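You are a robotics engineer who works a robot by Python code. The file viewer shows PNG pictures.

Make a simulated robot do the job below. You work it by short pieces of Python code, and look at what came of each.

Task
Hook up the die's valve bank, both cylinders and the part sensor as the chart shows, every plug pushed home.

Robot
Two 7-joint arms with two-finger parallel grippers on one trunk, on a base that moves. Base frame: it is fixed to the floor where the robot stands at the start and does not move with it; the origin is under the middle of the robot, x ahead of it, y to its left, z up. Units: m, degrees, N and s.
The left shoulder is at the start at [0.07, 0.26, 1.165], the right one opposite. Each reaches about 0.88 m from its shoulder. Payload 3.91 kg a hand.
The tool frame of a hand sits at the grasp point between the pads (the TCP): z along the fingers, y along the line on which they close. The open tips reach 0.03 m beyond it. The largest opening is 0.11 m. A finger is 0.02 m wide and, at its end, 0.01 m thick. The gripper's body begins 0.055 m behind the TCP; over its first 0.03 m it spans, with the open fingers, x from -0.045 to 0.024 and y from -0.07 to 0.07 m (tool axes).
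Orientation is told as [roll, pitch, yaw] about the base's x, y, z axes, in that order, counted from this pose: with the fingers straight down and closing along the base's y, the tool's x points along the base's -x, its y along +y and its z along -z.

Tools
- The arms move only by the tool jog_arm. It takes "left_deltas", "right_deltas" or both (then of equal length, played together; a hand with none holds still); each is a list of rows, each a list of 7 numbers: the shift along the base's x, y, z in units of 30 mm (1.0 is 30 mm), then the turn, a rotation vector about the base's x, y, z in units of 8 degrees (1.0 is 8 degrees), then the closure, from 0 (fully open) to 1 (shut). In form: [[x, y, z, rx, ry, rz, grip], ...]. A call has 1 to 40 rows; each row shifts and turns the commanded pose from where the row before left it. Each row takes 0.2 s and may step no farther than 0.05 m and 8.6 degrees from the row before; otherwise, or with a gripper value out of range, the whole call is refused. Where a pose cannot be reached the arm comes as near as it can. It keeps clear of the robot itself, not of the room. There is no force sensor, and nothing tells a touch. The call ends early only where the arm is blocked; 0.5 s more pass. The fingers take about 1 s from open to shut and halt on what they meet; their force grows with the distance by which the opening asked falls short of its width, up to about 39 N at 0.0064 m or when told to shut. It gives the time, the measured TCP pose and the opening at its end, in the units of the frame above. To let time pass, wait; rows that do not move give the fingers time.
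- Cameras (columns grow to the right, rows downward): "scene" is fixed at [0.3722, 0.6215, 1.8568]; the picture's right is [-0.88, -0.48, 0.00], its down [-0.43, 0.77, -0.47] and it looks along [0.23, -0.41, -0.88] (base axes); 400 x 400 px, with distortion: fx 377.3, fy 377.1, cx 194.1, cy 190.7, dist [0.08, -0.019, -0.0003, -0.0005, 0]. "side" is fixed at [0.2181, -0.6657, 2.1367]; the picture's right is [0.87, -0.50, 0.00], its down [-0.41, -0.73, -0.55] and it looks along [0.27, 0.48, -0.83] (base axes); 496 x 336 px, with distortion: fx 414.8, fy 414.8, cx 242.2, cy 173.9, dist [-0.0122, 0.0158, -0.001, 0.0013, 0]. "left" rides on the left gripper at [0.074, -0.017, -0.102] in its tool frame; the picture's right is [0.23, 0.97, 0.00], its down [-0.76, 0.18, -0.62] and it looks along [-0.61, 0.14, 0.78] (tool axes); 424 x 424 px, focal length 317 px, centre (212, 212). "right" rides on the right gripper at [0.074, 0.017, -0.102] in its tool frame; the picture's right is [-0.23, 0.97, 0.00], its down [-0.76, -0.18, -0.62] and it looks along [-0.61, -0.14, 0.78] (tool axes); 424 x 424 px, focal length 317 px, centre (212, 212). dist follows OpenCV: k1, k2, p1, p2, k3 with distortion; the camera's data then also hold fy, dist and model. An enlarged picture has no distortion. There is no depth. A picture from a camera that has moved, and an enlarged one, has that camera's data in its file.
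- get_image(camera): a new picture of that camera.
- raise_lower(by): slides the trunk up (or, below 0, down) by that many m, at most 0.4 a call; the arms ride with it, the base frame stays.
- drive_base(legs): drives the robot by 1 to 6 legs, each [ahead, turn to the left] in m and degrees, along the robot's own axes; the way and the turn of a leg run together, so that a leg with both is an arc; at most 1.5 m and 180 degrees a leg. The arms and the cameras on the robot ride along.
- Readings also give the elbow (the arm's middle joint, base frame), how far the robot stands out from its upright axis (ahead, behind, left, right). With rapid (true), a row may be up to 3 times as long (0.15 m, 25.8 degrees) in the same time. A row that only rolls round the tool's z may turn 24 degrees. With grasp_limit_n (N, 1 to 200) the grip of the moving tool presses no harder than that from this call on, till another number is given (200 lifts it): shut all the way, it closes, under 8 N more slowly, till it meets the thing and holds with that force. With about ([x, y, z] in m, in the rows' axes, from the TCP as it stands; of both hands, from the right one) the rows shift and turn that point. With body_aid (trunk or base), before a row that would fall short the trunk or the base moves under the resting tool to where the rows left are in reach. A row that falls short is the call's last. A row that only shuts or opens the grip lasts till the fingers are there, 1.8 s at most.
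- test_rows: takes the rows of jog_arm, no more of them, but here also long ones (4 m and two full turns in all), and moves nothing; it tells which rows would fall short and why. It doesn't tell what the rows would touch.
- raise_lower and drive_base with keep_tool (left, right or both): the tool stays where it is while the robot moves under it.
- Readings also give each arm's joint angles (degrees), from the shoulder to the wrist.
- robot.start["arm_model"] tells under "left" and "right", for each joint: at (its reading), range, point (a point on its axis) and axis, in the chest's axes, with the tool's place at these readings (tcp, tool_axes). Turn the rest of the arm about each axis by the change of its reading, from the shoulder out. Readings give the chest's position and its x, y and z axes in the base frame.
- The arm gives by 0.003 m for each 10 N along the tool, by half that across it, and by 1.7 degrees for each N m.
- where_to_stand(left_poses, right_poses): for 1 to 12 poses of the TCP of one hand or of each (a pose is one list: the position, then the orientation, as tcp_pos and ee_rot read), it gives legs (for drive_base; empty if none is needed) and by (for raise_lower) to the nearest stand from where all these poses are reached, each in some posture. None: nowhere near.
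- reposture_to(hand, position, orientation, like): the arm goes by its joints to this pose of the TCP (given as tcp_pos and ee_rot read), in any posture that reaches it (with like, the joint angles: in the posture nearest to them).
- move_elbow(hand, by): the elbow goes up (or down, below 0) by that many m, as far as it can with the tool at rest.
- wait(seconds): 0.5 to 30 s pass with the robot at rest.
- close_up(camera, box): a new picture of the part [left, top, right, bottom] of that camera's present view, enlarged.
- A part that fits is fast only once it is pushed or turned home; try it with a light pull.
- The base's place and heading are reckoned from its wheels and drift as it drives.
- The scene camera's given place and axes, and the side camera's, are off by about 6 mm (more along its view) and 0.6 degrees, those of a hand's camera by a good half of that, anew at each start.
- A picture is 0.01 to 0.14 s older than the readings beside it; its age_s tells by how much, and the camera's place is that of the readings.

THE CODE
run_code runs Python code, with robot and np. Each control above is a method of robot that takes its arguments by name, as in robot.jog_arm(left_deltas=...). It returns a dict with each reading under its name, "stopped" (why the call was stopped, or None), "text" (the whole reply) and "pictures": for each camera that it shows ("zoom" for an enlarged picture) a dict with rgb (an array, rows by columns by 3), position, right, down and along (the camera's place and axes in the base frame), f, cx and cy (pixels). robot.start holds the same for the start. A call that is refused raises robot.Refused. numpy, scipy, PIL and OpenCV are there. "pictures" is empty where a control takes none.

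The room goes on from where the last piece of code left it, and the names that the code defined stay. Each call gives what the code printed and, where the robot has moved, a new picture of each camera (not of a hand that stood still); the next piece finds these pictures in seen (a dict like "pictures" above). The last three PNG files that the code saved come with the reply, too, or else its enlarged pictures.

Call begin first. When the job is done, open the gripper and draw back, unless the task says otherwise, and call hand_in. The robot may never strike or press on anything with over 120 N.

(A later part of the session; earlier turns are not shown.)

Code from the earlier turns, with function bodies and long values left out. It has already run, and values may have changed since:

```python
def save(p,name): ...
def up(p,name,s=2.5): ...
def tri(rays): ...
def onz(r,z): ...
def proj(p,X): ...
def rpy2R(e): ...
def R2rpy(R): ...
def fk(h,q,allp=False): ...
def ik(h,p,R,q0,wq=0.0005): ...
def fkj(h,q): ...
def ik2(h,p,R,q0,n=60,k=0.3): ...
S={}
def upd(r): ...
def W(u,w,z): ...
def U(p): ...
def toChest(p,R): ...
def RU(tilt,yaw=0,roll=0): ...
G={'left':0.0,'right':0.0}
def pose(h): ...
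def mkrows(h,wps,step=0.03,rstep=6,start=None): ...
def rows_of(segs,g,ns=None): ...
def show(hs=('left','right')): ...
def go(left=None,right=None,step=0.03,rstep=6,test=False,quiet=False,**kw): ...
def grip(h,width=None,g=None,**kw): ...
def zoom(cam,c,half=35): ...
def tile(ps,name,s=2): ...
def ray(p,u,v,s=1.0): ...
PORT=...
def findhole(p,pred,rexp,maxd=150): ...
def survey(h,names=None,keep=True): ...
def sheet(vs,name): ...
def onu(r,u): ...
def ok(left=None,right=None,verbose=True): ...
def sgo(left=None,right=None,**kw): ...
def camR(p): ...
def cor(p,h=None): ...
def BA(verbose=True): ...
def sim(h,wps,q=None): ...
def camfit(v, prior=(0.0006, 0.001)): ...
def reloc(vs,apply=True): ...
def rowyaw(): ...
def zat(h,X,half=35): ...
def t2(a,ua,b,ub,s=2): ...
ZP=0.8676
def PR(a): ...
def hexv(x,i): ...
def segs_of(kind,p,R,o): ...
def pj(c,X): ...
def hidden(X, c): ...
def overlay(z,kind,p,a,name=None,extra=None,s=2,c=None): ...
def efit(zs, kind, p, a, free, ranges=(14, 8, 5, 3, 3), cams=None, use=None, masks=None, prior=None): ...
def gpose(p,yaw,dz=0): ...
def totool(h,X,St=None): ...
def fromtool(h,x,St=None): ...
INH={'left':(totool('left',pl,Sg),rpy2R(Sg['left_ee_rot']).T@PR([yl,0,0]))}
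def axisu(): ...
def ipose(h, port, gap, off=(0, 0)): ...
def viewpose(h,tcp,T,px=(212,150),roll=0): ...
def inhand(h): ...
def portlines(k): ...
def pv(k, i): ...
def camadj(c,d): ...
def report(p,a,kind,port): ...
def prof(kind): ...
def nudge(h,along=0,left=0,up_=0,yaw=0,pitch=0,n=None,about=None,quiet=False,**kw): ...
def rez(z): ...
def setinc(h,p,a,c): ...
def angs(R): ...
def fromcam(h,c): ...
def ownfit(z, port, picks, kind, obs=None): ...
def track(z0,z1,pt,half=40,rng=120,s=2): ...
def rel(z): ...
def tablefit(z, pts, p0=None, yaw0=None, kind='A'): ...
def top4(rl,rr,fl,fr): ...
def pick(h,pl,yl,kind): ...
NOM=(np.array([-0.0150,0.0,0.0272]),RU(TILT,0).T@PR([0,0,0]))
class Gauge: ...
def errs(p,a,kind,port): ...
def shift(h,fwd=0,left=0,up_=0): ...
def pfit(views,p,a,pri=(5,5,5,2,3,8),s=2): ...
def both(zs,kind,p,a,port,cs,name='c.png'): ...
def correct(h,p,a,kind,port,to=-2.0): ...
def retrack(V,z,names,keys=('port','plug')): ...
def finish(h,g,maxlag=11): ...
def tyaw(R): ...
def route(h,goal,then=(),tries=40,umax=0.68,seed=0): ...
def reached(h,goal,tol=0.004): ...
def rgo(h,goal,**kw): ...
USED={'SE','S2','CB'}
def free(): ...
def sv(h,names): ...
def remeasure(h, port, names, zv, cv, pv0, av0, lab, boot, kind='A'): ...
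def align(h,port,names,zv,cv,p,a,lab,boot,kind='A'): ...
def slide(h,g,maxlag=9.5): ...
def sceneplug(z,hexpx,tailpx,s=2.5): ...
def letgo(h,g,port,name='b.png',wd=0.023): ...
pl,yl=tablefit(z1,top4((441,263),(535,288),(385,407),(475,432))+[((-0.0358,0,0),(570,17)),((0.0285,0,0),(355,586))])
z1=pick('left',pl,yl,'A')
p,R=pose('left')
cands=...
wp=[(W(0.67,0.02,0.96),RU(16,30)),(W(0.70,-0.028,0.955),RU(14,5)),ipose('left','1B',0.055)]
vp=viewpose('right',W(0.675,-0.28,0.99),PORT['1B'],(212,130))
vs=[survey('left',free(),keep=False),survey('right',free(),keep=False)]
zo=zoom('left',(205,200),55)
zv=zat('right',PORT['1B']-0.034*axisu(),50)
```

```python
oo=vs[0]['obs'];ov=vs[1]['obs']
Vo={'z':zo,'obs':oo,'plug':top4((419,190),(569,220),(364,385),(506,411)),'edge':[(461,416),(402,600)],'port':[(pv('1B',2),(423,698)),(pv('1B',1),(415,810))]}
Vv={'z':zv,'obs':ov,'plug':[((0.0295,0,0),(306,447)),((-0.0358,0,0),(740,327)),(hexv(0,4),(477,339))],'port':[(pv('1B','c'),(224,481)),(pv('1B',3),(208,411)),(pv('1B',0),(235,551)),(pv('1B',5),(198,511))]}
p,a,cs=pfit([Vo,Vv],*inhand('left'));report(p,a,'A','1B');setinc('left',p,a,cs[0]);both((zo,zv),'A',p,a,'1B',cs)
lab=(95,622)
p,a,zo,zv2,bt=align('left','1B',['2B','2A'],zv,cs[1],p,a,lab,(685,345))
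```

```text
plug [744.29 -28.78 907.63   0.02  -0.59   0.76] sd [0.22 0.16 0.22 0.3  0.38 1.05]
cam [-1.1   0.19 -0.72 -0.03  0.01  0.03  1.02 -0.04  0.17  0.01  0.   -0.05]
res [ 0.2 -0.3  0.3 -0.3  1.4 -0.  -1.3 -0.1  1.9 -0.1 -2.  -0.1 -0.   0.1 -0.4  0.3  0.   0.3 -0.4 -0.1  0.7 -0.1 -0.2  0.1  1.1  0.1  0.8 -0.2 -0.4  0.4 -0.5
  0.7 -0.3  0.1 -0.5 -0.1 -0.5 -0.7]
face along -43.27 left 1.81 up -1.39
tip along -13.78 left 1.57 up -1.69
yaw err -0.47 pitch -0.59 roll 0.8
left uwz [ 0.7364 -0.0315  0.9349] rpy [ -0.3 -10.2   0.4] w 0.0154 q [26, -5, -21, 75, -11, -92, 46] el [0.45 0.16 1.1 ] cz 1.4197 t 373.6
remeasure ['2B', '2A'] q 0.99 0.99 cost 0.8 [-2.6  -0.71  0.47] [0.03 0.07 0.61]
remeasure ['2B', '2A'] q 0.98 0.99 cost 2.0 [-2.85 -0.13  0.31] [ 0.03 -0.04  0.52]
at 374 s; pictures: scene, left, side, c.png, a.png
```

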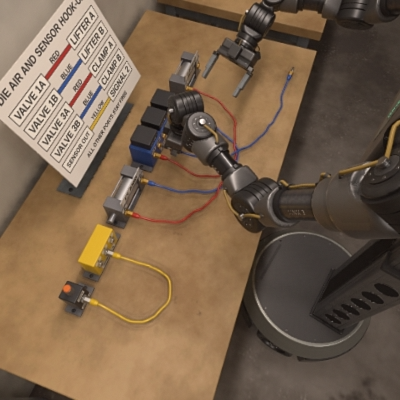

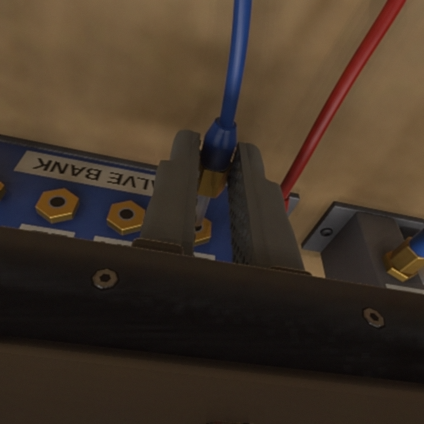

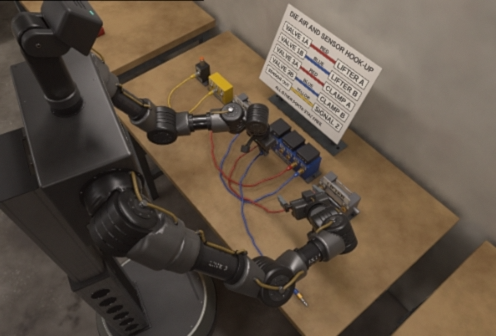

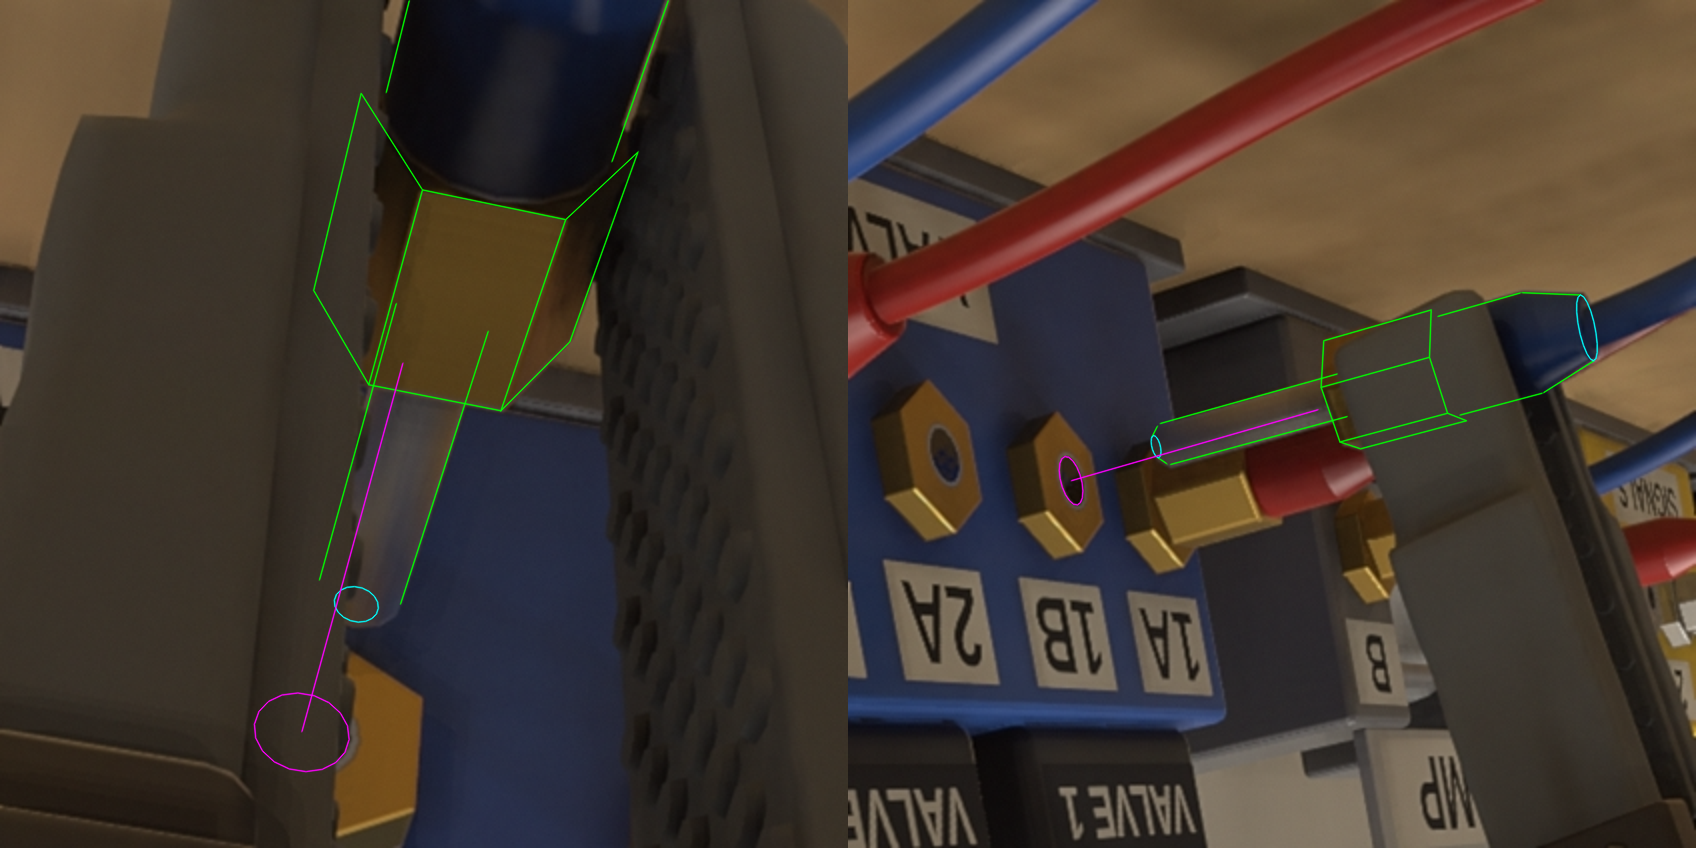

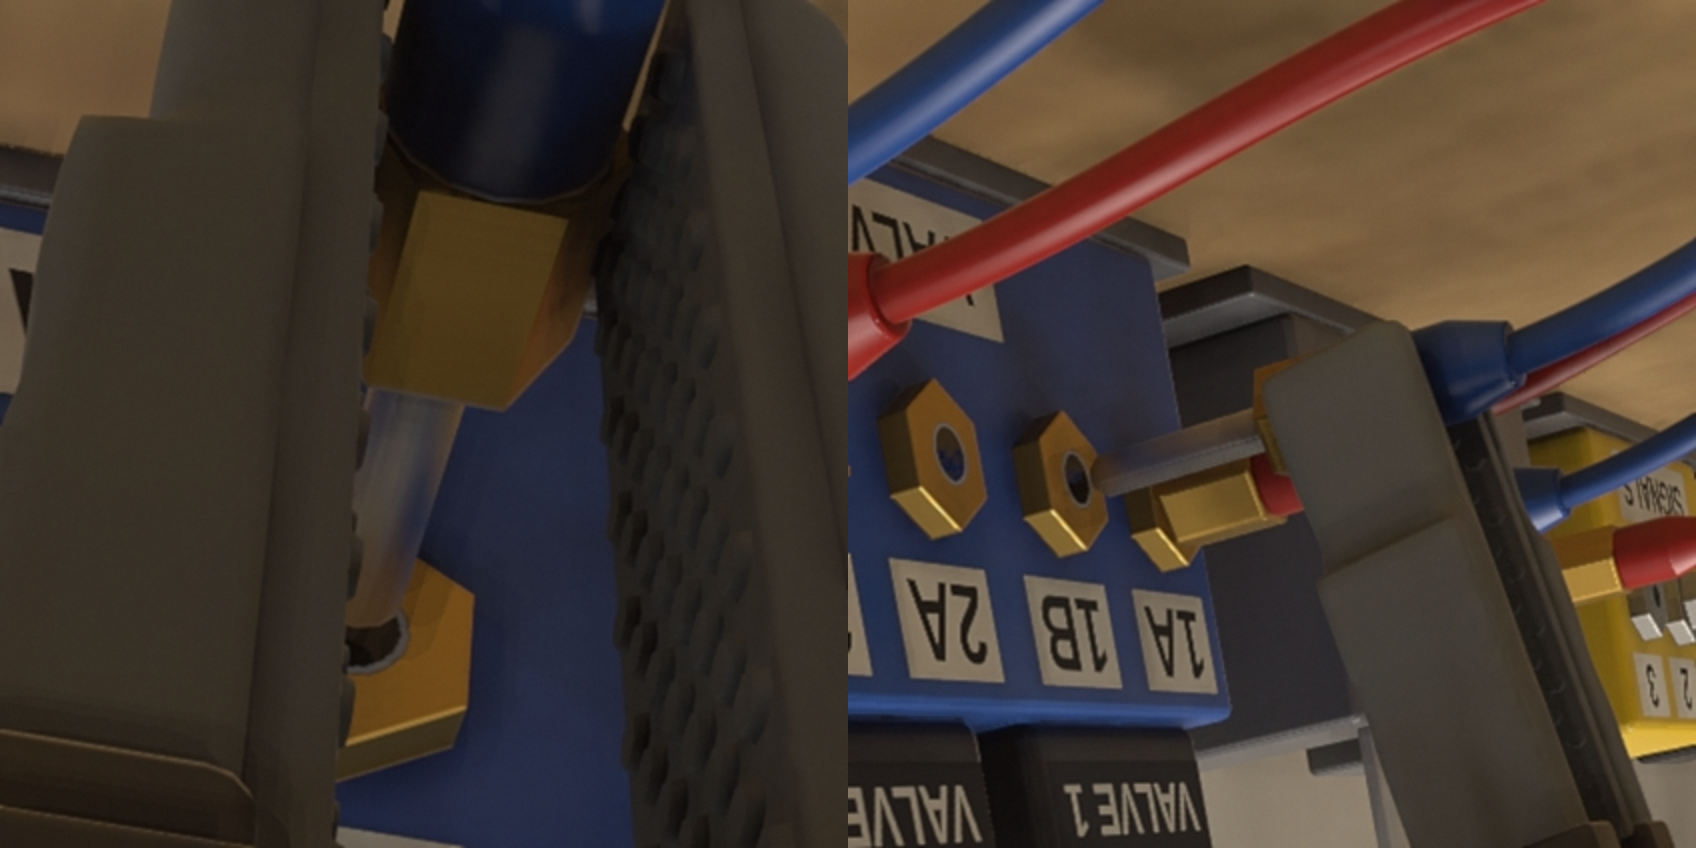

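```python
g=Gauge(zv2,cs[1],p,a,'1B',lab,bt);slide('left',g)
tile([rez(zo),g.z],'a.png')
if g.gap<0.9 and letgo('left',g,'1B'):
    USED.add('1B')
```

```text
cmd 5.0 gap 27.00 lag -0.3 dz -0.69 flex -0.0 q 1.00 0.99
cmd 10.0 gap 22.28 lag -0.1 dz -0.77 flex -0.6 q 0.98 0.98
cmd 15.0 gap 18.35 lag 1.0 dz -0.36 flex -3.3 q 0.98 0.97
cmd 20.0 gap 13.27 lag 0.9 dz -0.44 flex 1.5 q 0.98 0.96
cmd 25.0 gap 10.91 lag 3.6 dz -0.14 flex -6.8 q 0.98 0.94
cmd 30.0 gap 6.08 lag 3.7 dz -0.23 flex -6.3 q 0.98 0.93
cmd 35.0 gap 1.04 lag 3.7 dz -0.20 flex -7.4 q 0.97 0.90
cmd 37.5 gap -0.26 lag 4.9 dz -0.12 flex -9.9 q 0.99 0.90
cmd 40.0 gap -0.29 lag 7.4 dz -0.00 flex -14.3 q 0.98 0.90
cmd 42.5 gap -0.31 lag 9.8 dz 0.20 flex -20.1 q 0.98 0.90
cmd 30.2 gap -0.21 lag -2.4 dz -0.63 flex 4.1 q 0.99 0.92
cmd 35.2 gap -0.18 lag 2.6 dz -0.28 flex -5.8 q 0.98 0.90
cmd 32.5 gap -0.22 lag -0.0 dz -0.38 flex 0.1 q 0.99 0.91
left width 0.0235
left uwz [ 0.7492 -0.0293  0.974 ] rpy [ -0.1 -20.    0.3] w 0.0235 q [27, 0, -29, 83, -9, -92, 50] el [0.46 0.18 1.09] cz 1.4191 t 385.9
at 386 s; pictures: scene, left, side, a.png, b.png
```

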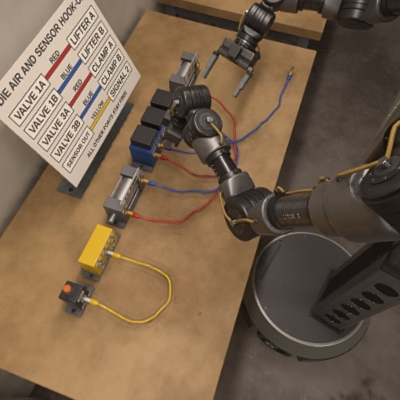

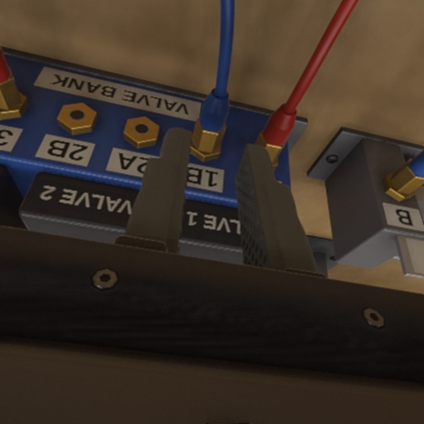

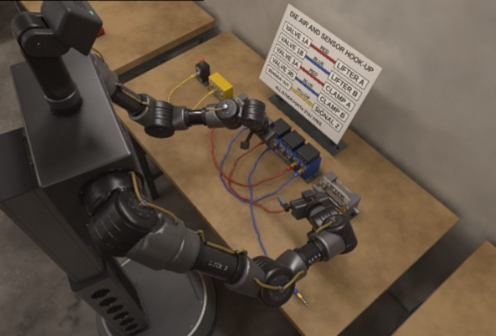

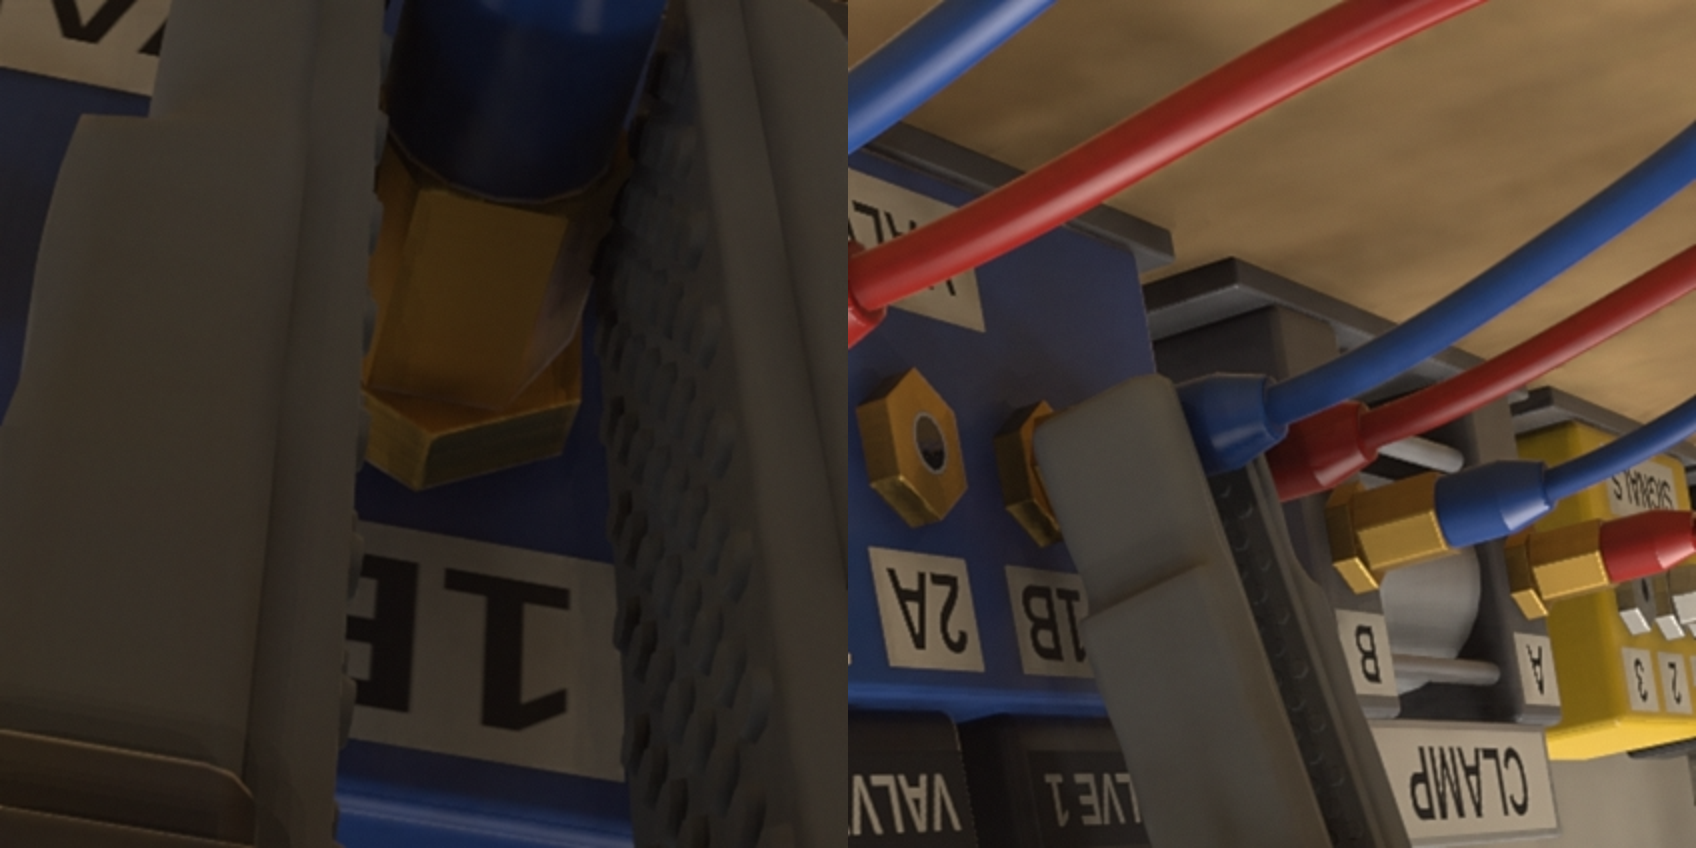

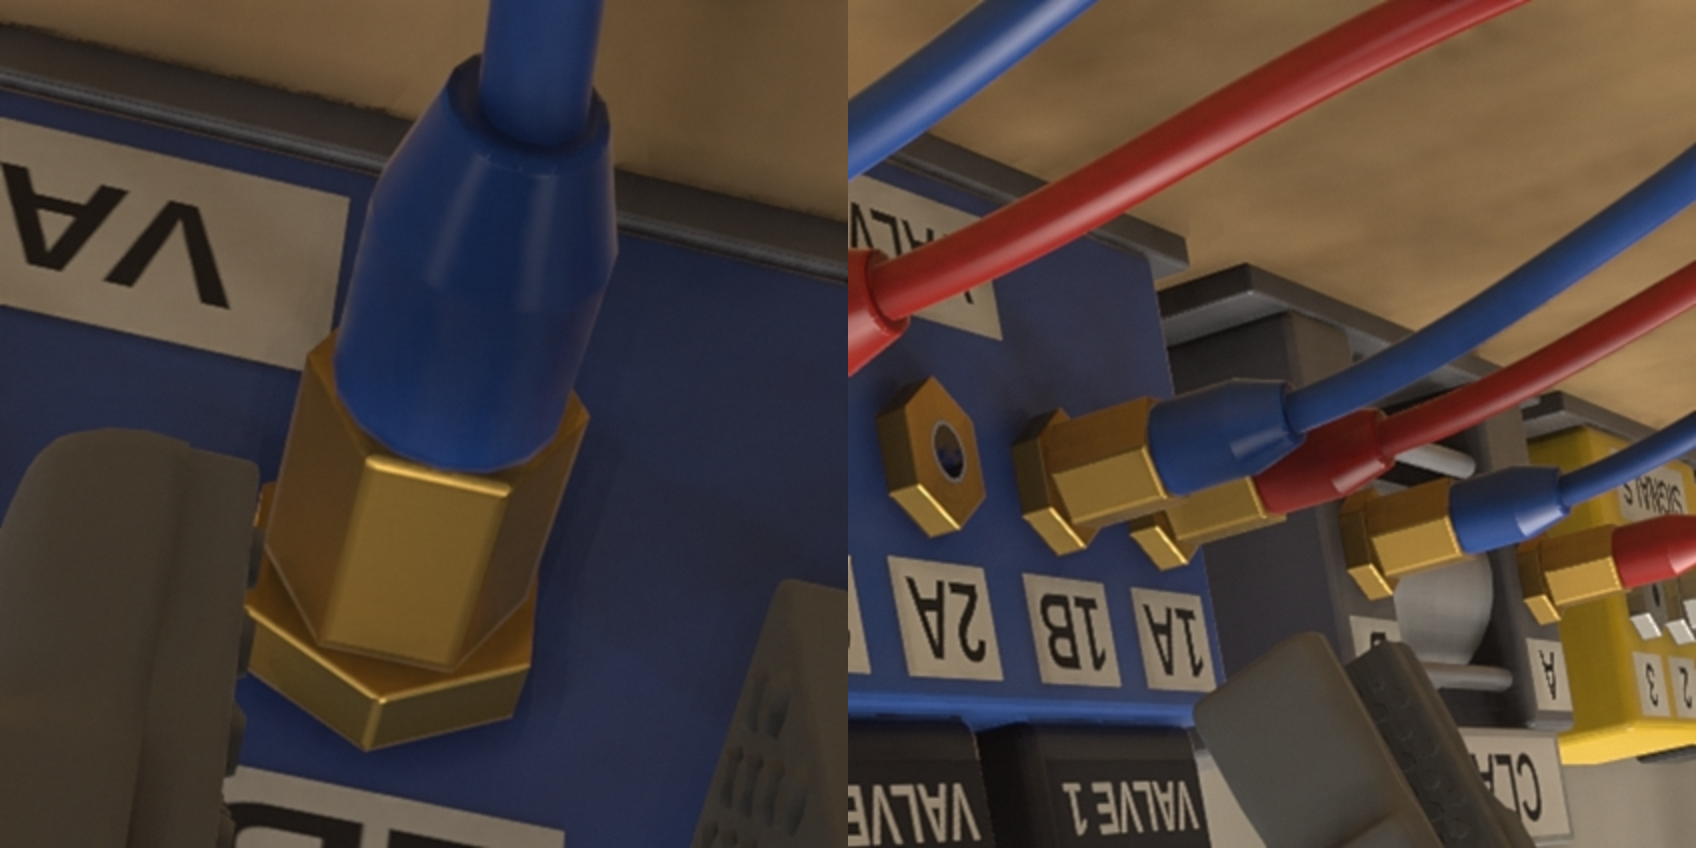

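```python
rgo('left',(W(0.67,0.05,1.0),RU(42,-15)))
rgo('right',(W(0.58,-0.42,1.0),RU(45,0)))
r=upd(robot.drive_base(legs=[[0,10]]));show();print(S['robot x, y, heading'])
vs=[survey('left',free(),keep=False),survey('right',free(),keep=False)];print([list(v['obs']) for v in vs]);reloc(vs);print(rowyaw())
zs=robot.close_up(camera='side',box=[260,255,340,315])['pictures']['zoom'];up(zs,'c.png',2)
p0=W(0.487,-0.497,ZP);y0=-88
G['right']=1-0.032/0.11
if rgo('right',gpose(p0,y0,0.035),then=[gpose(p0,y0,0)]):
    z1=zat('right',p0,75);up(z1,'a.png',2)
```

```text
route 0 [([0.68, -0.01, 0.98], [26.0, -3.0]), ([0.68, 0.01, 0.99], [31.0, -7.0]), ([0.68, 0.03, 0.99], [37.0, -11.0]), ([0.67, 0.05, 1.0], [42.0, -15.0])]
left uwz [0.6698 0.0489 1.0006] rpy [  0.1 -42.  -14.7] w 0.0235 q [26, 33, -62, 117, -2, -79, 68] el [0.47 0.38 1.13] cz 1.4191 t 388.2
route 0 [([0.65, -0.32, 0.99], [53.0, 53.0]), ([0.63, -0.35, 1.0], [50.0, 35.0]), ([0.6, -0.39, 1.0], [48.0, 18.0]), ([0.58, -0.42, 1.0], [45.0, -0.0])]
right uwz [ 0.58   -0.42    0.9998] rpy [ -0.  -45.   -0.3] w 0.1101 q [2, 35, -10, 113, -42, -50, 59] el [ 0.16 -0.49  1.11] cz 1.4209 t 391.1
left uwz [0.6541 0.138  1.0013] rpy [ -0.  -42.   -4.6] w 0.0235 q [26, 33, -62, 117, -2, -79, 68] el [0.4  0.43 1.13] cz 1.4192 t 392.6
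right uwz [ 0.646  -0.341   0.9978] rpy [ -0.2 -44.9   9.8] w 0.1101 q [2, 35, -10, 113, -42, -50, 59] el [ 0.24 -0.48  1.11] cz 1.4192 t 392.6
[0.1471, 0.0252, 6.5]
[['S3'], ['LB']]
reloc mm [ 0.9209 -0.3948] deg -0.19345243627707542 cost 1.212276890917558
0.2956864616054834
route 0 [([0.61, -0.37, 0.98], [36.0, -15.0]), ([0.57, -0.41, 0.96], [27.0, -39.0]), ([0.53, -0.44, 0.95], [19.0, -64.0]), ([0.49, -0.48, 0.93], [10.0, -88.0])]
right uwz [ 0.4852 -0.4774  0.9285] rpy [ -0.2 -10.  -88.1] w 0.0316 q [5, -3, 45, 108, -46, -107, 84] el [ 0.26 -0.27  1.04] cz 1.4187 t 397.3
at 397 s; pictures: scene, right, left, side, c.png, a.png
```

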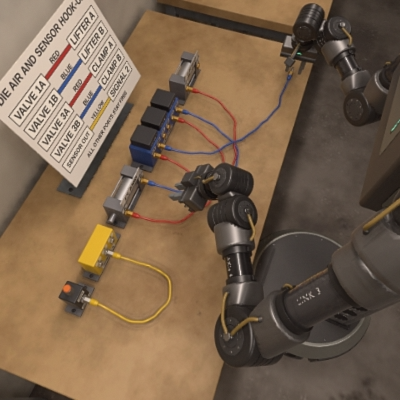

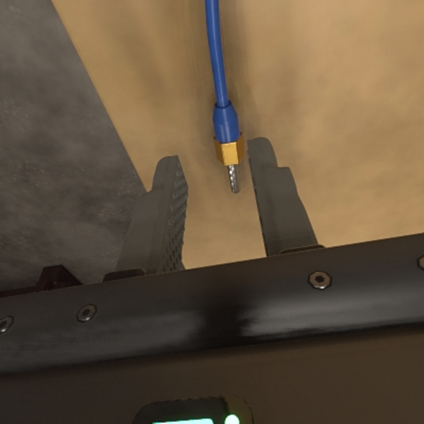

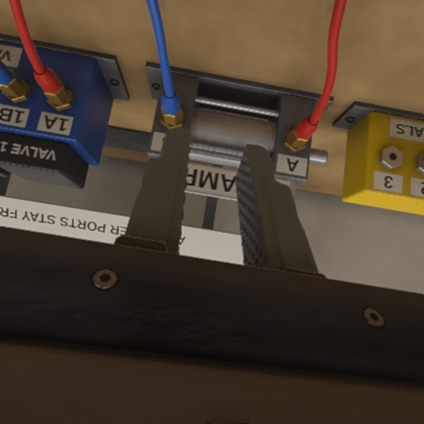

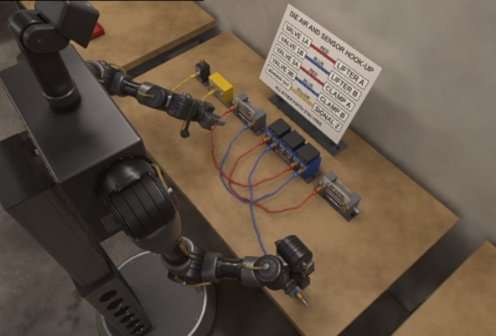

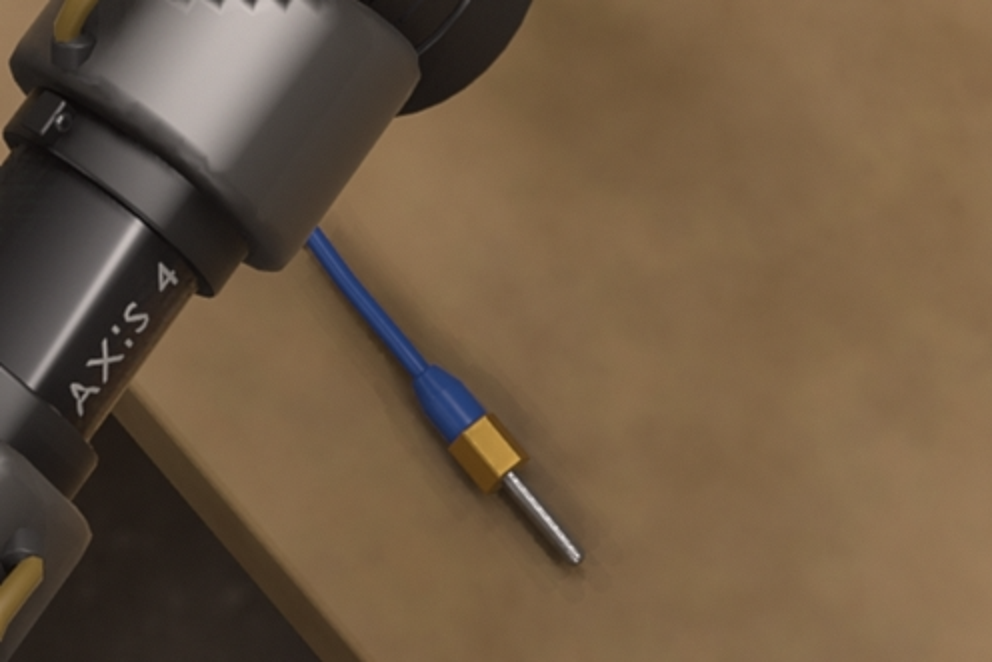

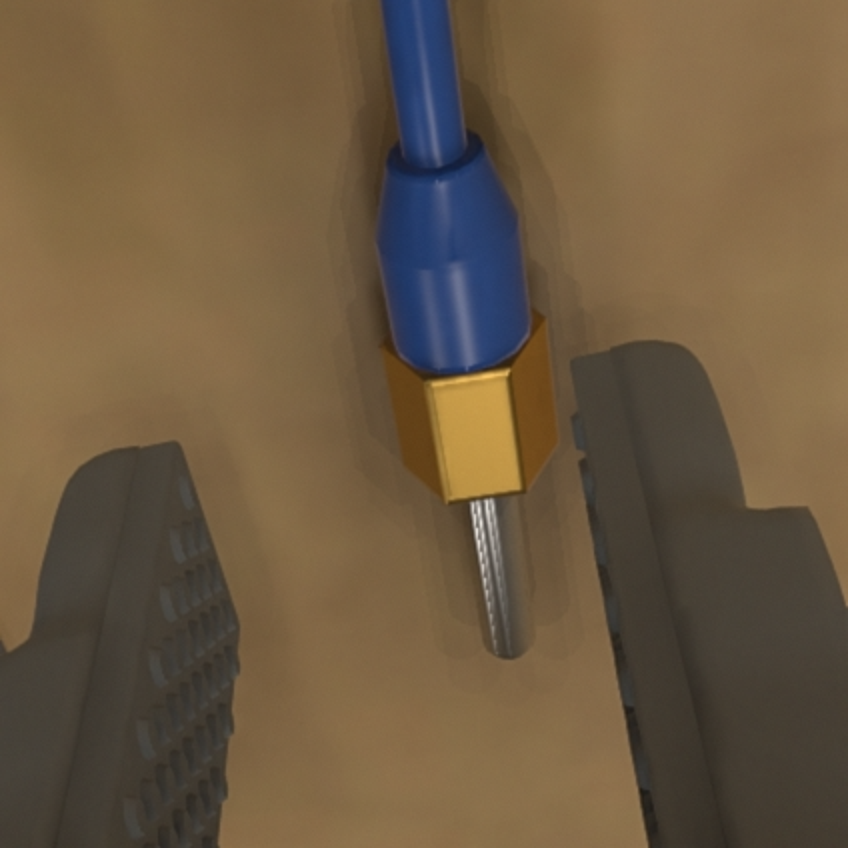

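```python
pl,yl=tablefit(z1,top4((425,379),(513,367),(445,503),(525,492))+[((-0.0358,0,0),(435,155)),((0.0285,0,0),(508,642))])
ZG=0.8926;FWD=0.0195
z1=pick('right',pl,yl,'A')
p,R=pose('right')
cands=[[(p+W(0.003,0.003,0.035),R),(W(0.57,-0.45,0.935),RU(10,-78,8)),(W(0.66,-0.41,0.945),RU(14,-42,5)),(W(0.70,-0.385,0.94),RU(12,-10))],
[(p+W(0.003,0.003,0.035),R),(W(0.57,-0.45,0.935),RU(10,-75)),(W(0.66,-0.41,0.94),RU(12,-42)),(W(0.70,-0.385,0.94),RU(12,-10))]]
print([ok(None,c_+[ipose('right','LB',0.055),ipose('right','LB',-0.012)]) for c_ in cands])
```

```text
plug [ 492.  -502.2  -91.6] res [-0.   1.  -3.  -0.2  1.4  3.3  1.   2.5  0.3 -7.5  0.7  4.3]
right uwz [ 0.4909 -0.4825  0.8931] rpy [  0.2 -10.  -91.7] w 0.0316 q [2, 2, 39, 101, -44, -100, 94] el [ 0.24 -0.3   1.04] cz 1.4187 t 399.0
[True, True]
at 399 s; pictures: scene, right, side, a.png
```

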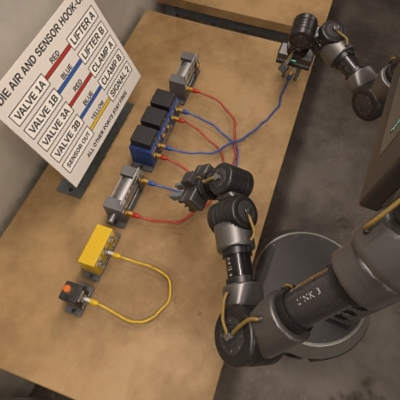

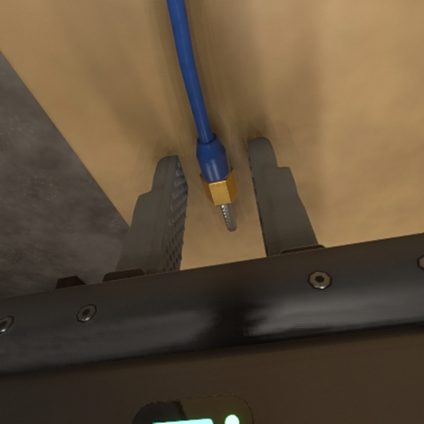

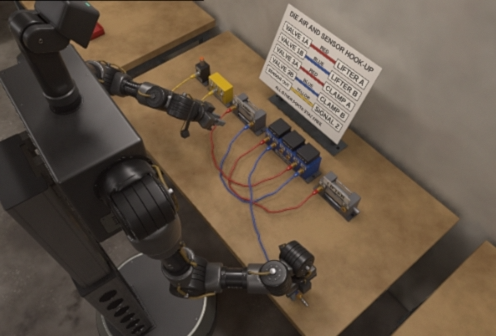

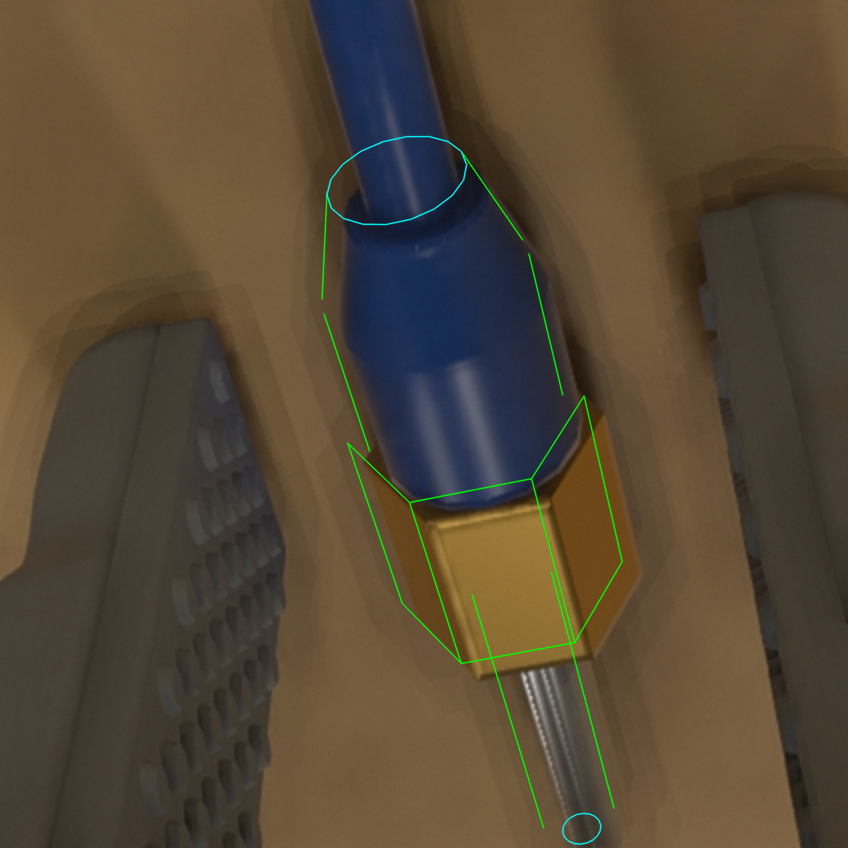

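```python
shift('right',up_=-0.4)
grip('right',g=1.0)
go(None,cands[0]+[ipose('right','LB',0.055)],step=0.02);go(None,[ipose('right','LB',0.042)],step=0.012)
G['left']=0
vp=viewpose('left',W(0.675,-0.11,0.99),PORT['LB'],(212,130));rgo('left',vp)
zo=zoom('right',(219,205),55);zv=zat('left',PORT['LB']-0.034*axisu(),50);up(zo,'a.png',2);up(zv,'b.png',2)
```

```text
right uwz [ 0.491  -0.4823  0.8933] rpy [  0.5 -10.  -91.6] w 0.0316 q [2, 2, 39, 101, -44, -100, 94] el [ 0.24 -0.3   1.04] cz 1.4187 t 399.2
right width 0.0155
right uwz [ 0.7148 -0.3811  0.9333] rpy [-0.3 -9.8  0.1] w 0.0155 q [30, 9, 18, 67, -70, -88, 46] el [ 0.42 -0.34  1.11] cz 1.4188 t 404.7
right uwz [ 0.7269 -0.3807  0.9348] rpy [ -0.1 -10.4   0.6] w 0.0155 q [31, 10, 15, 65, -66, -85, 45] el [ 0.42 -0.35  1.12] cz 1.4189 t 405.7
route 0 [([0.66, 0.08, 1.0], [46.0, -21.0]), ([0.66, 0.01, 1.0], [49.0, -38.0]), ([0.67, -0.05, 0.99], [53.0, -55.0]), ([0.68, -0.11, 0.99], [56.0, -71.0])]
left uwz [ 0.6741 -0.1112  0.9891] rpy [ -0.2 -56.2 -71.2] w 0.1101 q [43, 15, -72, 83, -27, -17, 47] el [0.5  0.32 1.15] cz 1.4206 t 408.5
at 409 s; pictures: scene, right, left, side, a.png, b.png
```

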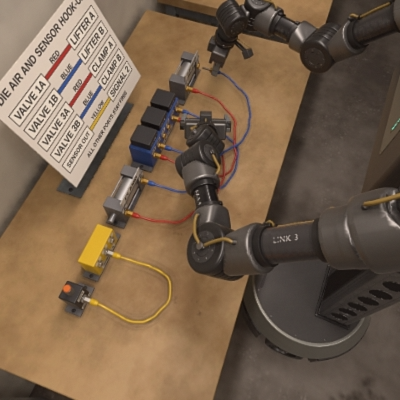

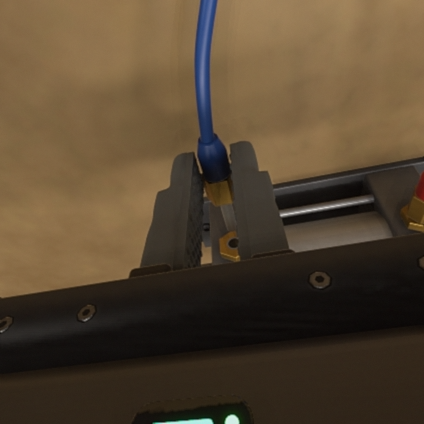

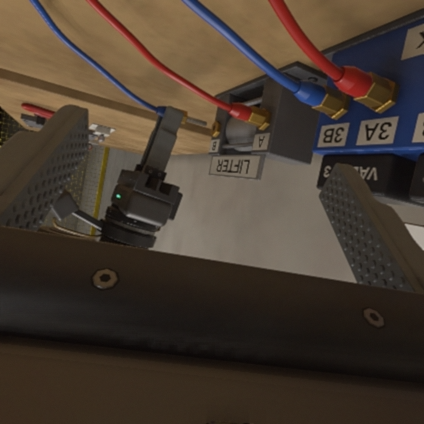

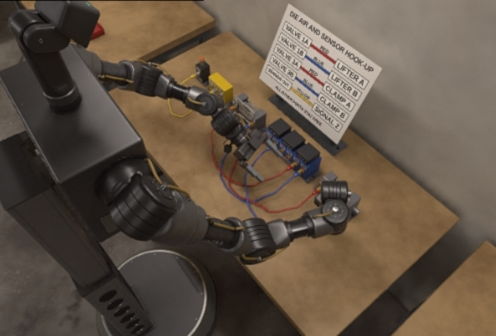

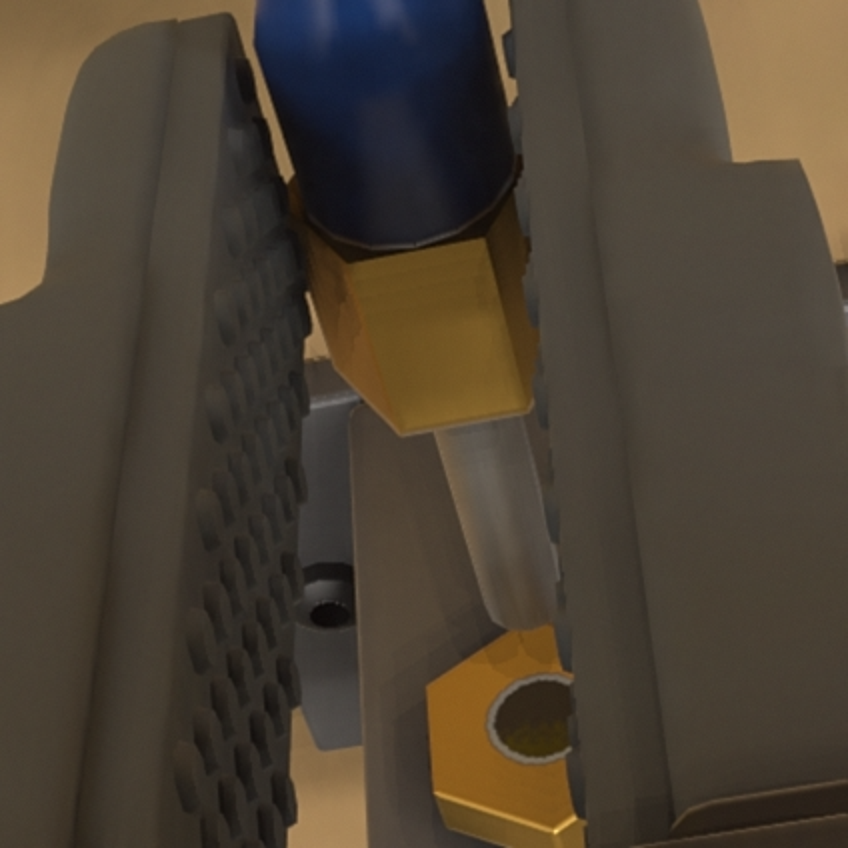

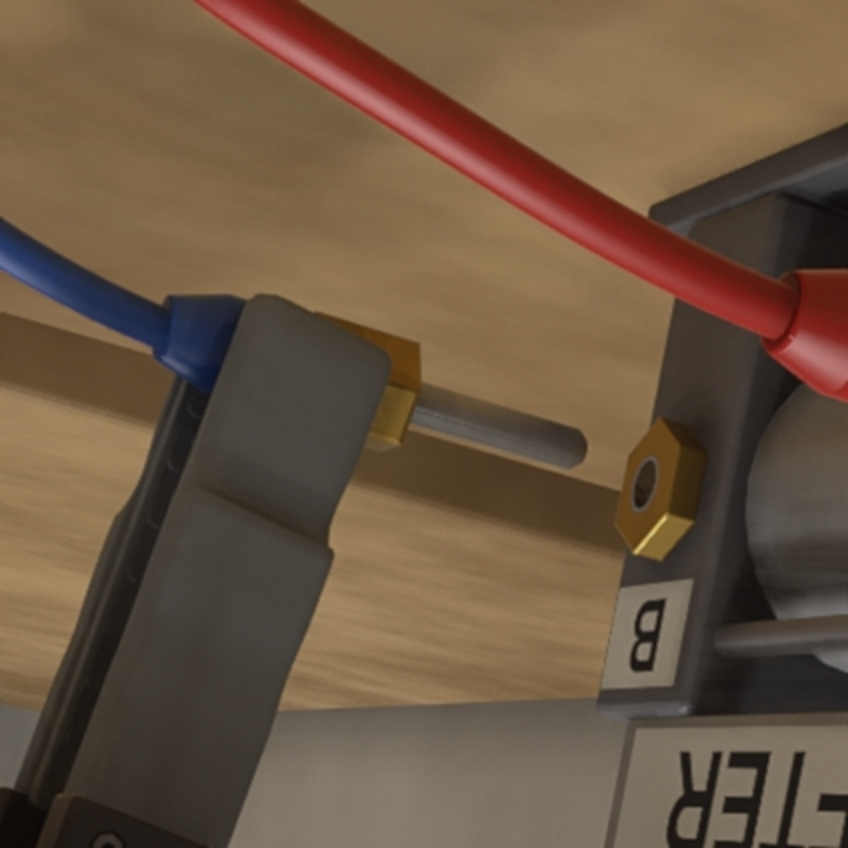

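```python
Vo={'z':zo,'plug':top4((347,263),(486,238),(400,437),(530,412)),'edge':[(438,443),(486,603),(527,426)],'port':[(pv('LB',4),(426,687)),(pv('LB',5),(434,793)),(pv('LB',0),(555,832)),(pv('LB','c'),(543,719))]}
Vv={'z':zv,'plug':[((0.0295,0,0),(584,450)),((-0.0358,0,0),(162,329)),(hexv(0,5),(420,343)),(hexv(0,0),(420,392)),(hexv(0,1),(401,445))],'port':[(pv('LB','c'),(645,484)),(pv('LB',3),(661,417)),(pv('LB',0),(632,553)),(pv('LB',1),(667,512))]}
p,a,cs=pfit([Vo,Vv],*inhand('right'));report(p,a,'A','LB');setinc('right',p,a,cs[0]);both((zo,zv),'A',p,a,'LB',cs)
correct('right',p,a,'A','LB',-2.5)
zo=rez(zo);zv2=rez(zv);up(zo,'a.png',2);up(zv2,'b.png',2)
```

```text
plug [ 749.53 -379.    907.28    0.14   -0.27   -0.02] sd [0.23 0.14 0.21 0.3  0.39 0.99]
cam [ 0.67 -0.08 -0.63  0.    0.01 -0.01 -1.29 -0.54 -0.06 -0.    0.02 -0.09]
res [ 0.5 -0.7  0.1  0.2 -0.3  0.2 -0.4  0.1  1.2  0.  -1.   0.2  1.3 -0.7 -1.2  0.7  0.8  0.3  1.3  0.3 -0.1 -0.6 -0.9  0.8 -0.  -0.3  1.  -0.6  0.2 -0.2 -0.2
 -0.3  0.6  0.3 -0.4  0.1 -0.4]
face along -41.12 left 1.19 up -1.75
tip along -11.62 left 1.11 up -1.89
yaw err -0.15 pitch -0.27 roll -0.0
right uwz [ 0.7367 -0.3814  0.9362] rpy [ -0.1 -10.2   0.3] w 0.0155 q [32, 12, 13, 63, -64, -83, 44] el [ 0.43 -0.36  1.12] cz 1.4201 t 409.5
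at 409 s; pictures: scene, right, side, c.png, a.png, b.png
```

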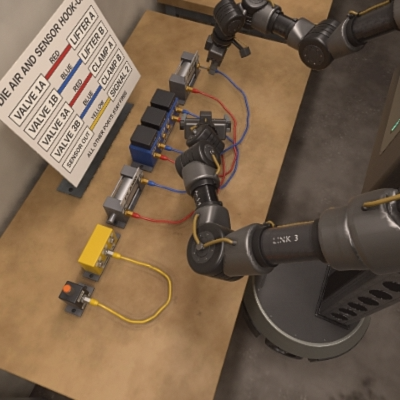

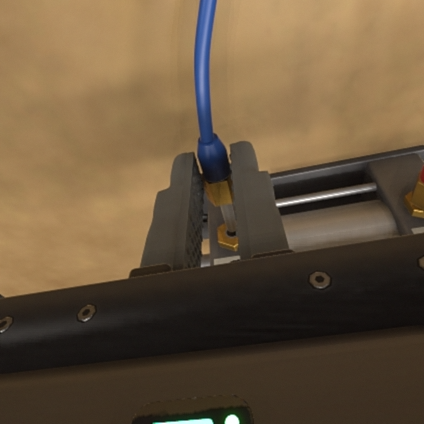

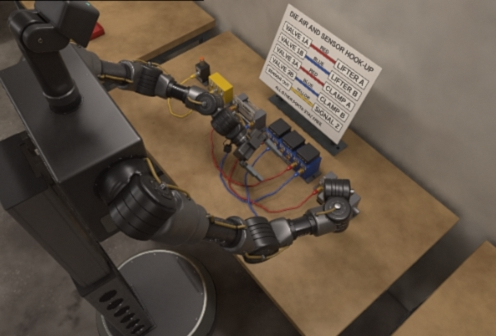

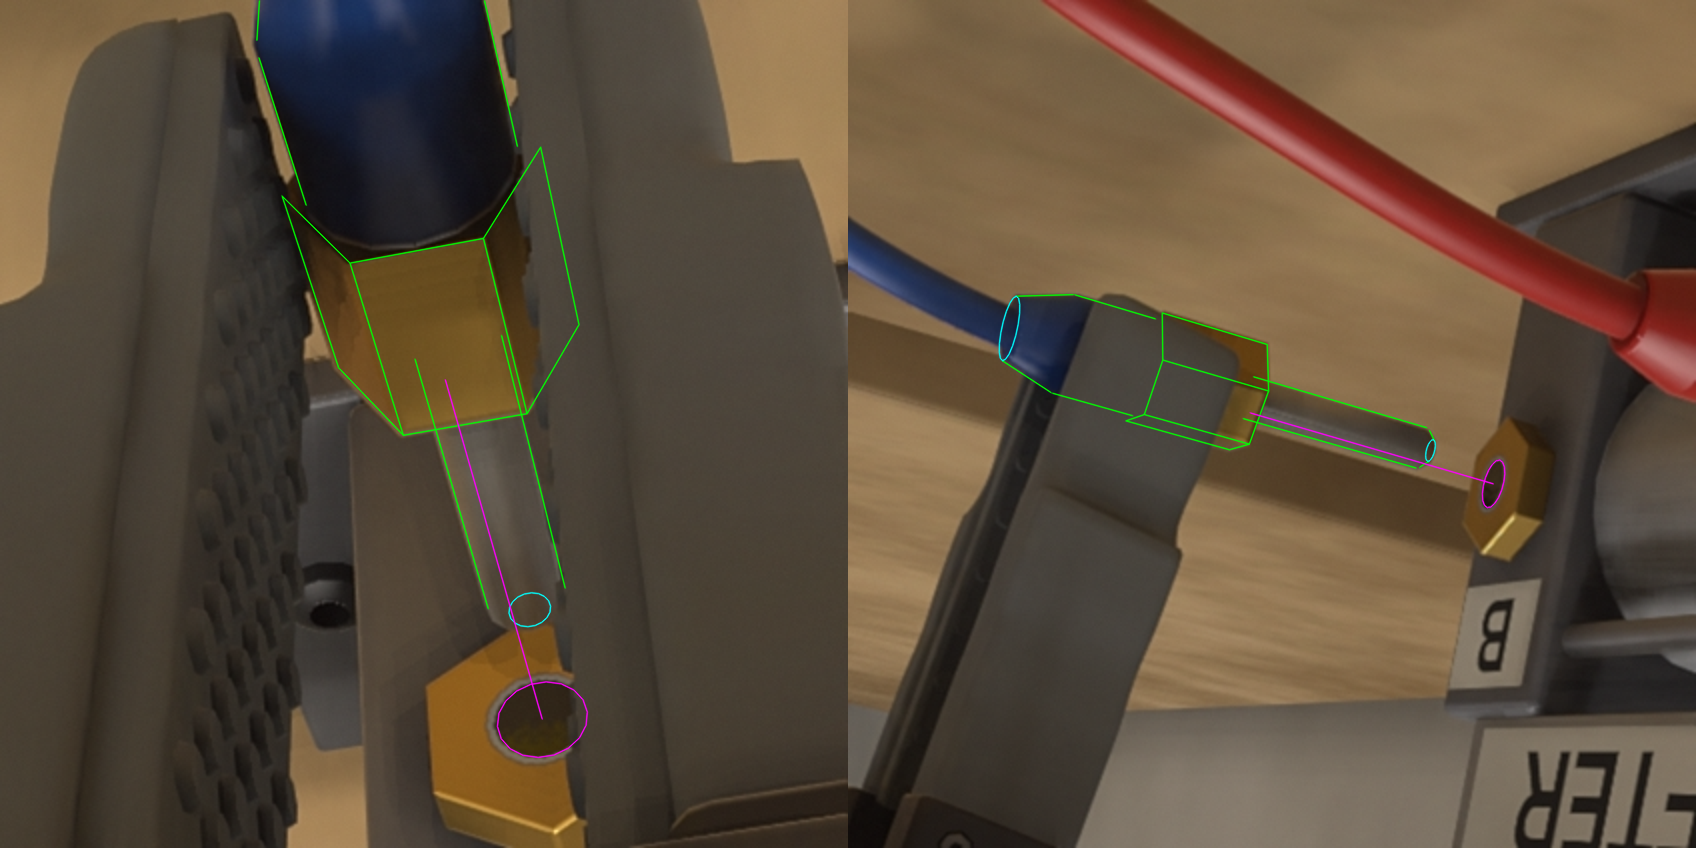

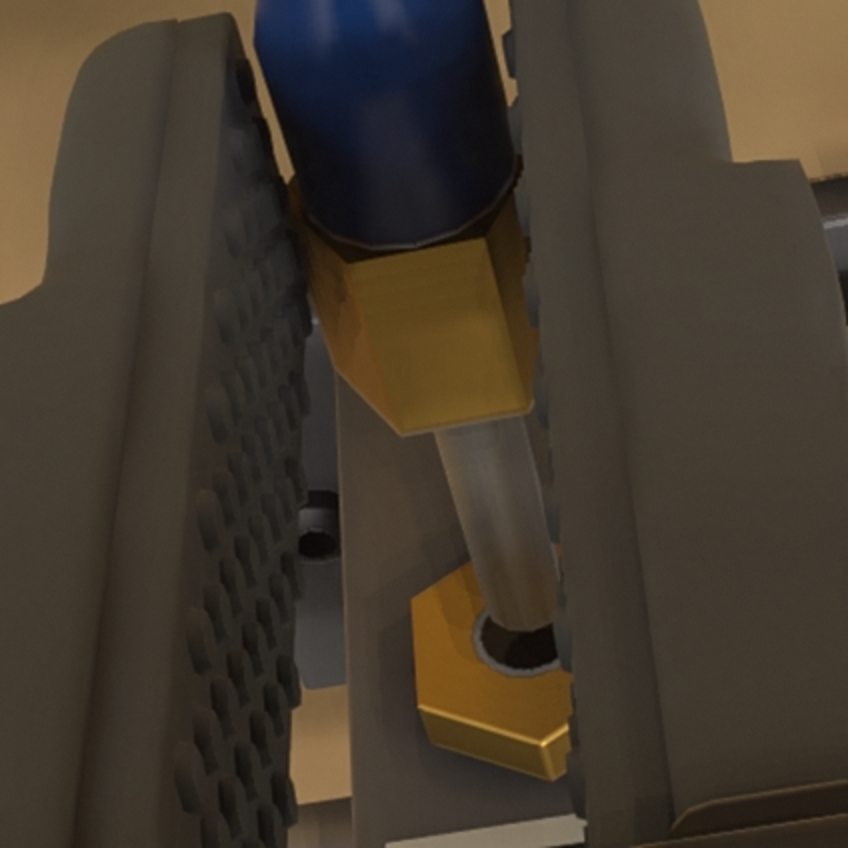

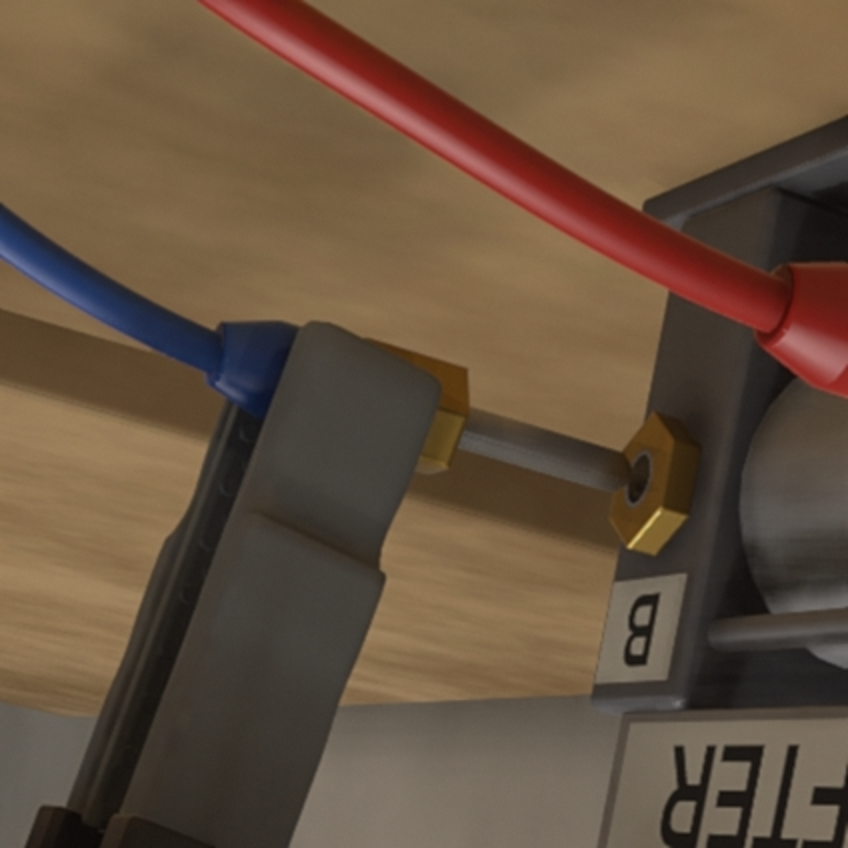

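```python
Vo={'z':zo,'plug':Vo['plug'],'edge':Vo['edge'],'port':[(pv('LB',4),(411,600)),(pv('LB',5),(418,706)),(pv('LB',0),(544,744))]} if False else Vo
print(Vo.keys())
print(Vo['plug']); print(Vo['edge']); print(Vo['port'])
try:
    print(Vv['plug']); print(Vv['port'])
except Exception as e: print(e)
up(zo,'a.png',2); up(zv2,'b.png',2)
```

```text
dict_keys(['z', 'plug', 'edge', 'port'])
[(array([-0.016 , -0.0041,  0.0071]), (347, 263)), (array([-0.016 ,  0.0041,  0.0071]), (486, 238)), (array([ 0.    , -0.0041,  0.0071]), (400, 437)), (array([0.    , 0.0041, 0.0071]), (530, 412))]
[(438, 443), (486, 603), (527, 426)]
[(array([ 0.8427, -0.2583,  0.9038]), (426, 687)), (array([ 0.8427, -0.2583,  0.9143]), (434, 793)), (array([ 0.8412, -0.2494,  0.9195]), (555, 832)), (array([ 0.841 , -0.2494,  0.909 ]), (543, 719))]
[((0.0295, 0, 0), (584, 450)), ((-0.0358, 0, 0), (162, 329)), (array([ 0.    ,  0.0041, -0.0071]), (420, 343)), (array([0.    , 0.0082, 0.    ]), (420, 392)), (array([0.    , 0.0041, 0.0071]), (401, 445))]
[(array([ 0.841 , -0.2494,  0.909 ]), (645, 484)), (array([ 0.8412, -0.2494,  0.8986]), (661, 417)), (array([ 0.8412, -0.2494,  0.9195]), (632, 553)), (array([ 0.8397, -0.2405,  0.9143]), (667, 512))]
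at 409 s; pictures: a.png, b.png
```

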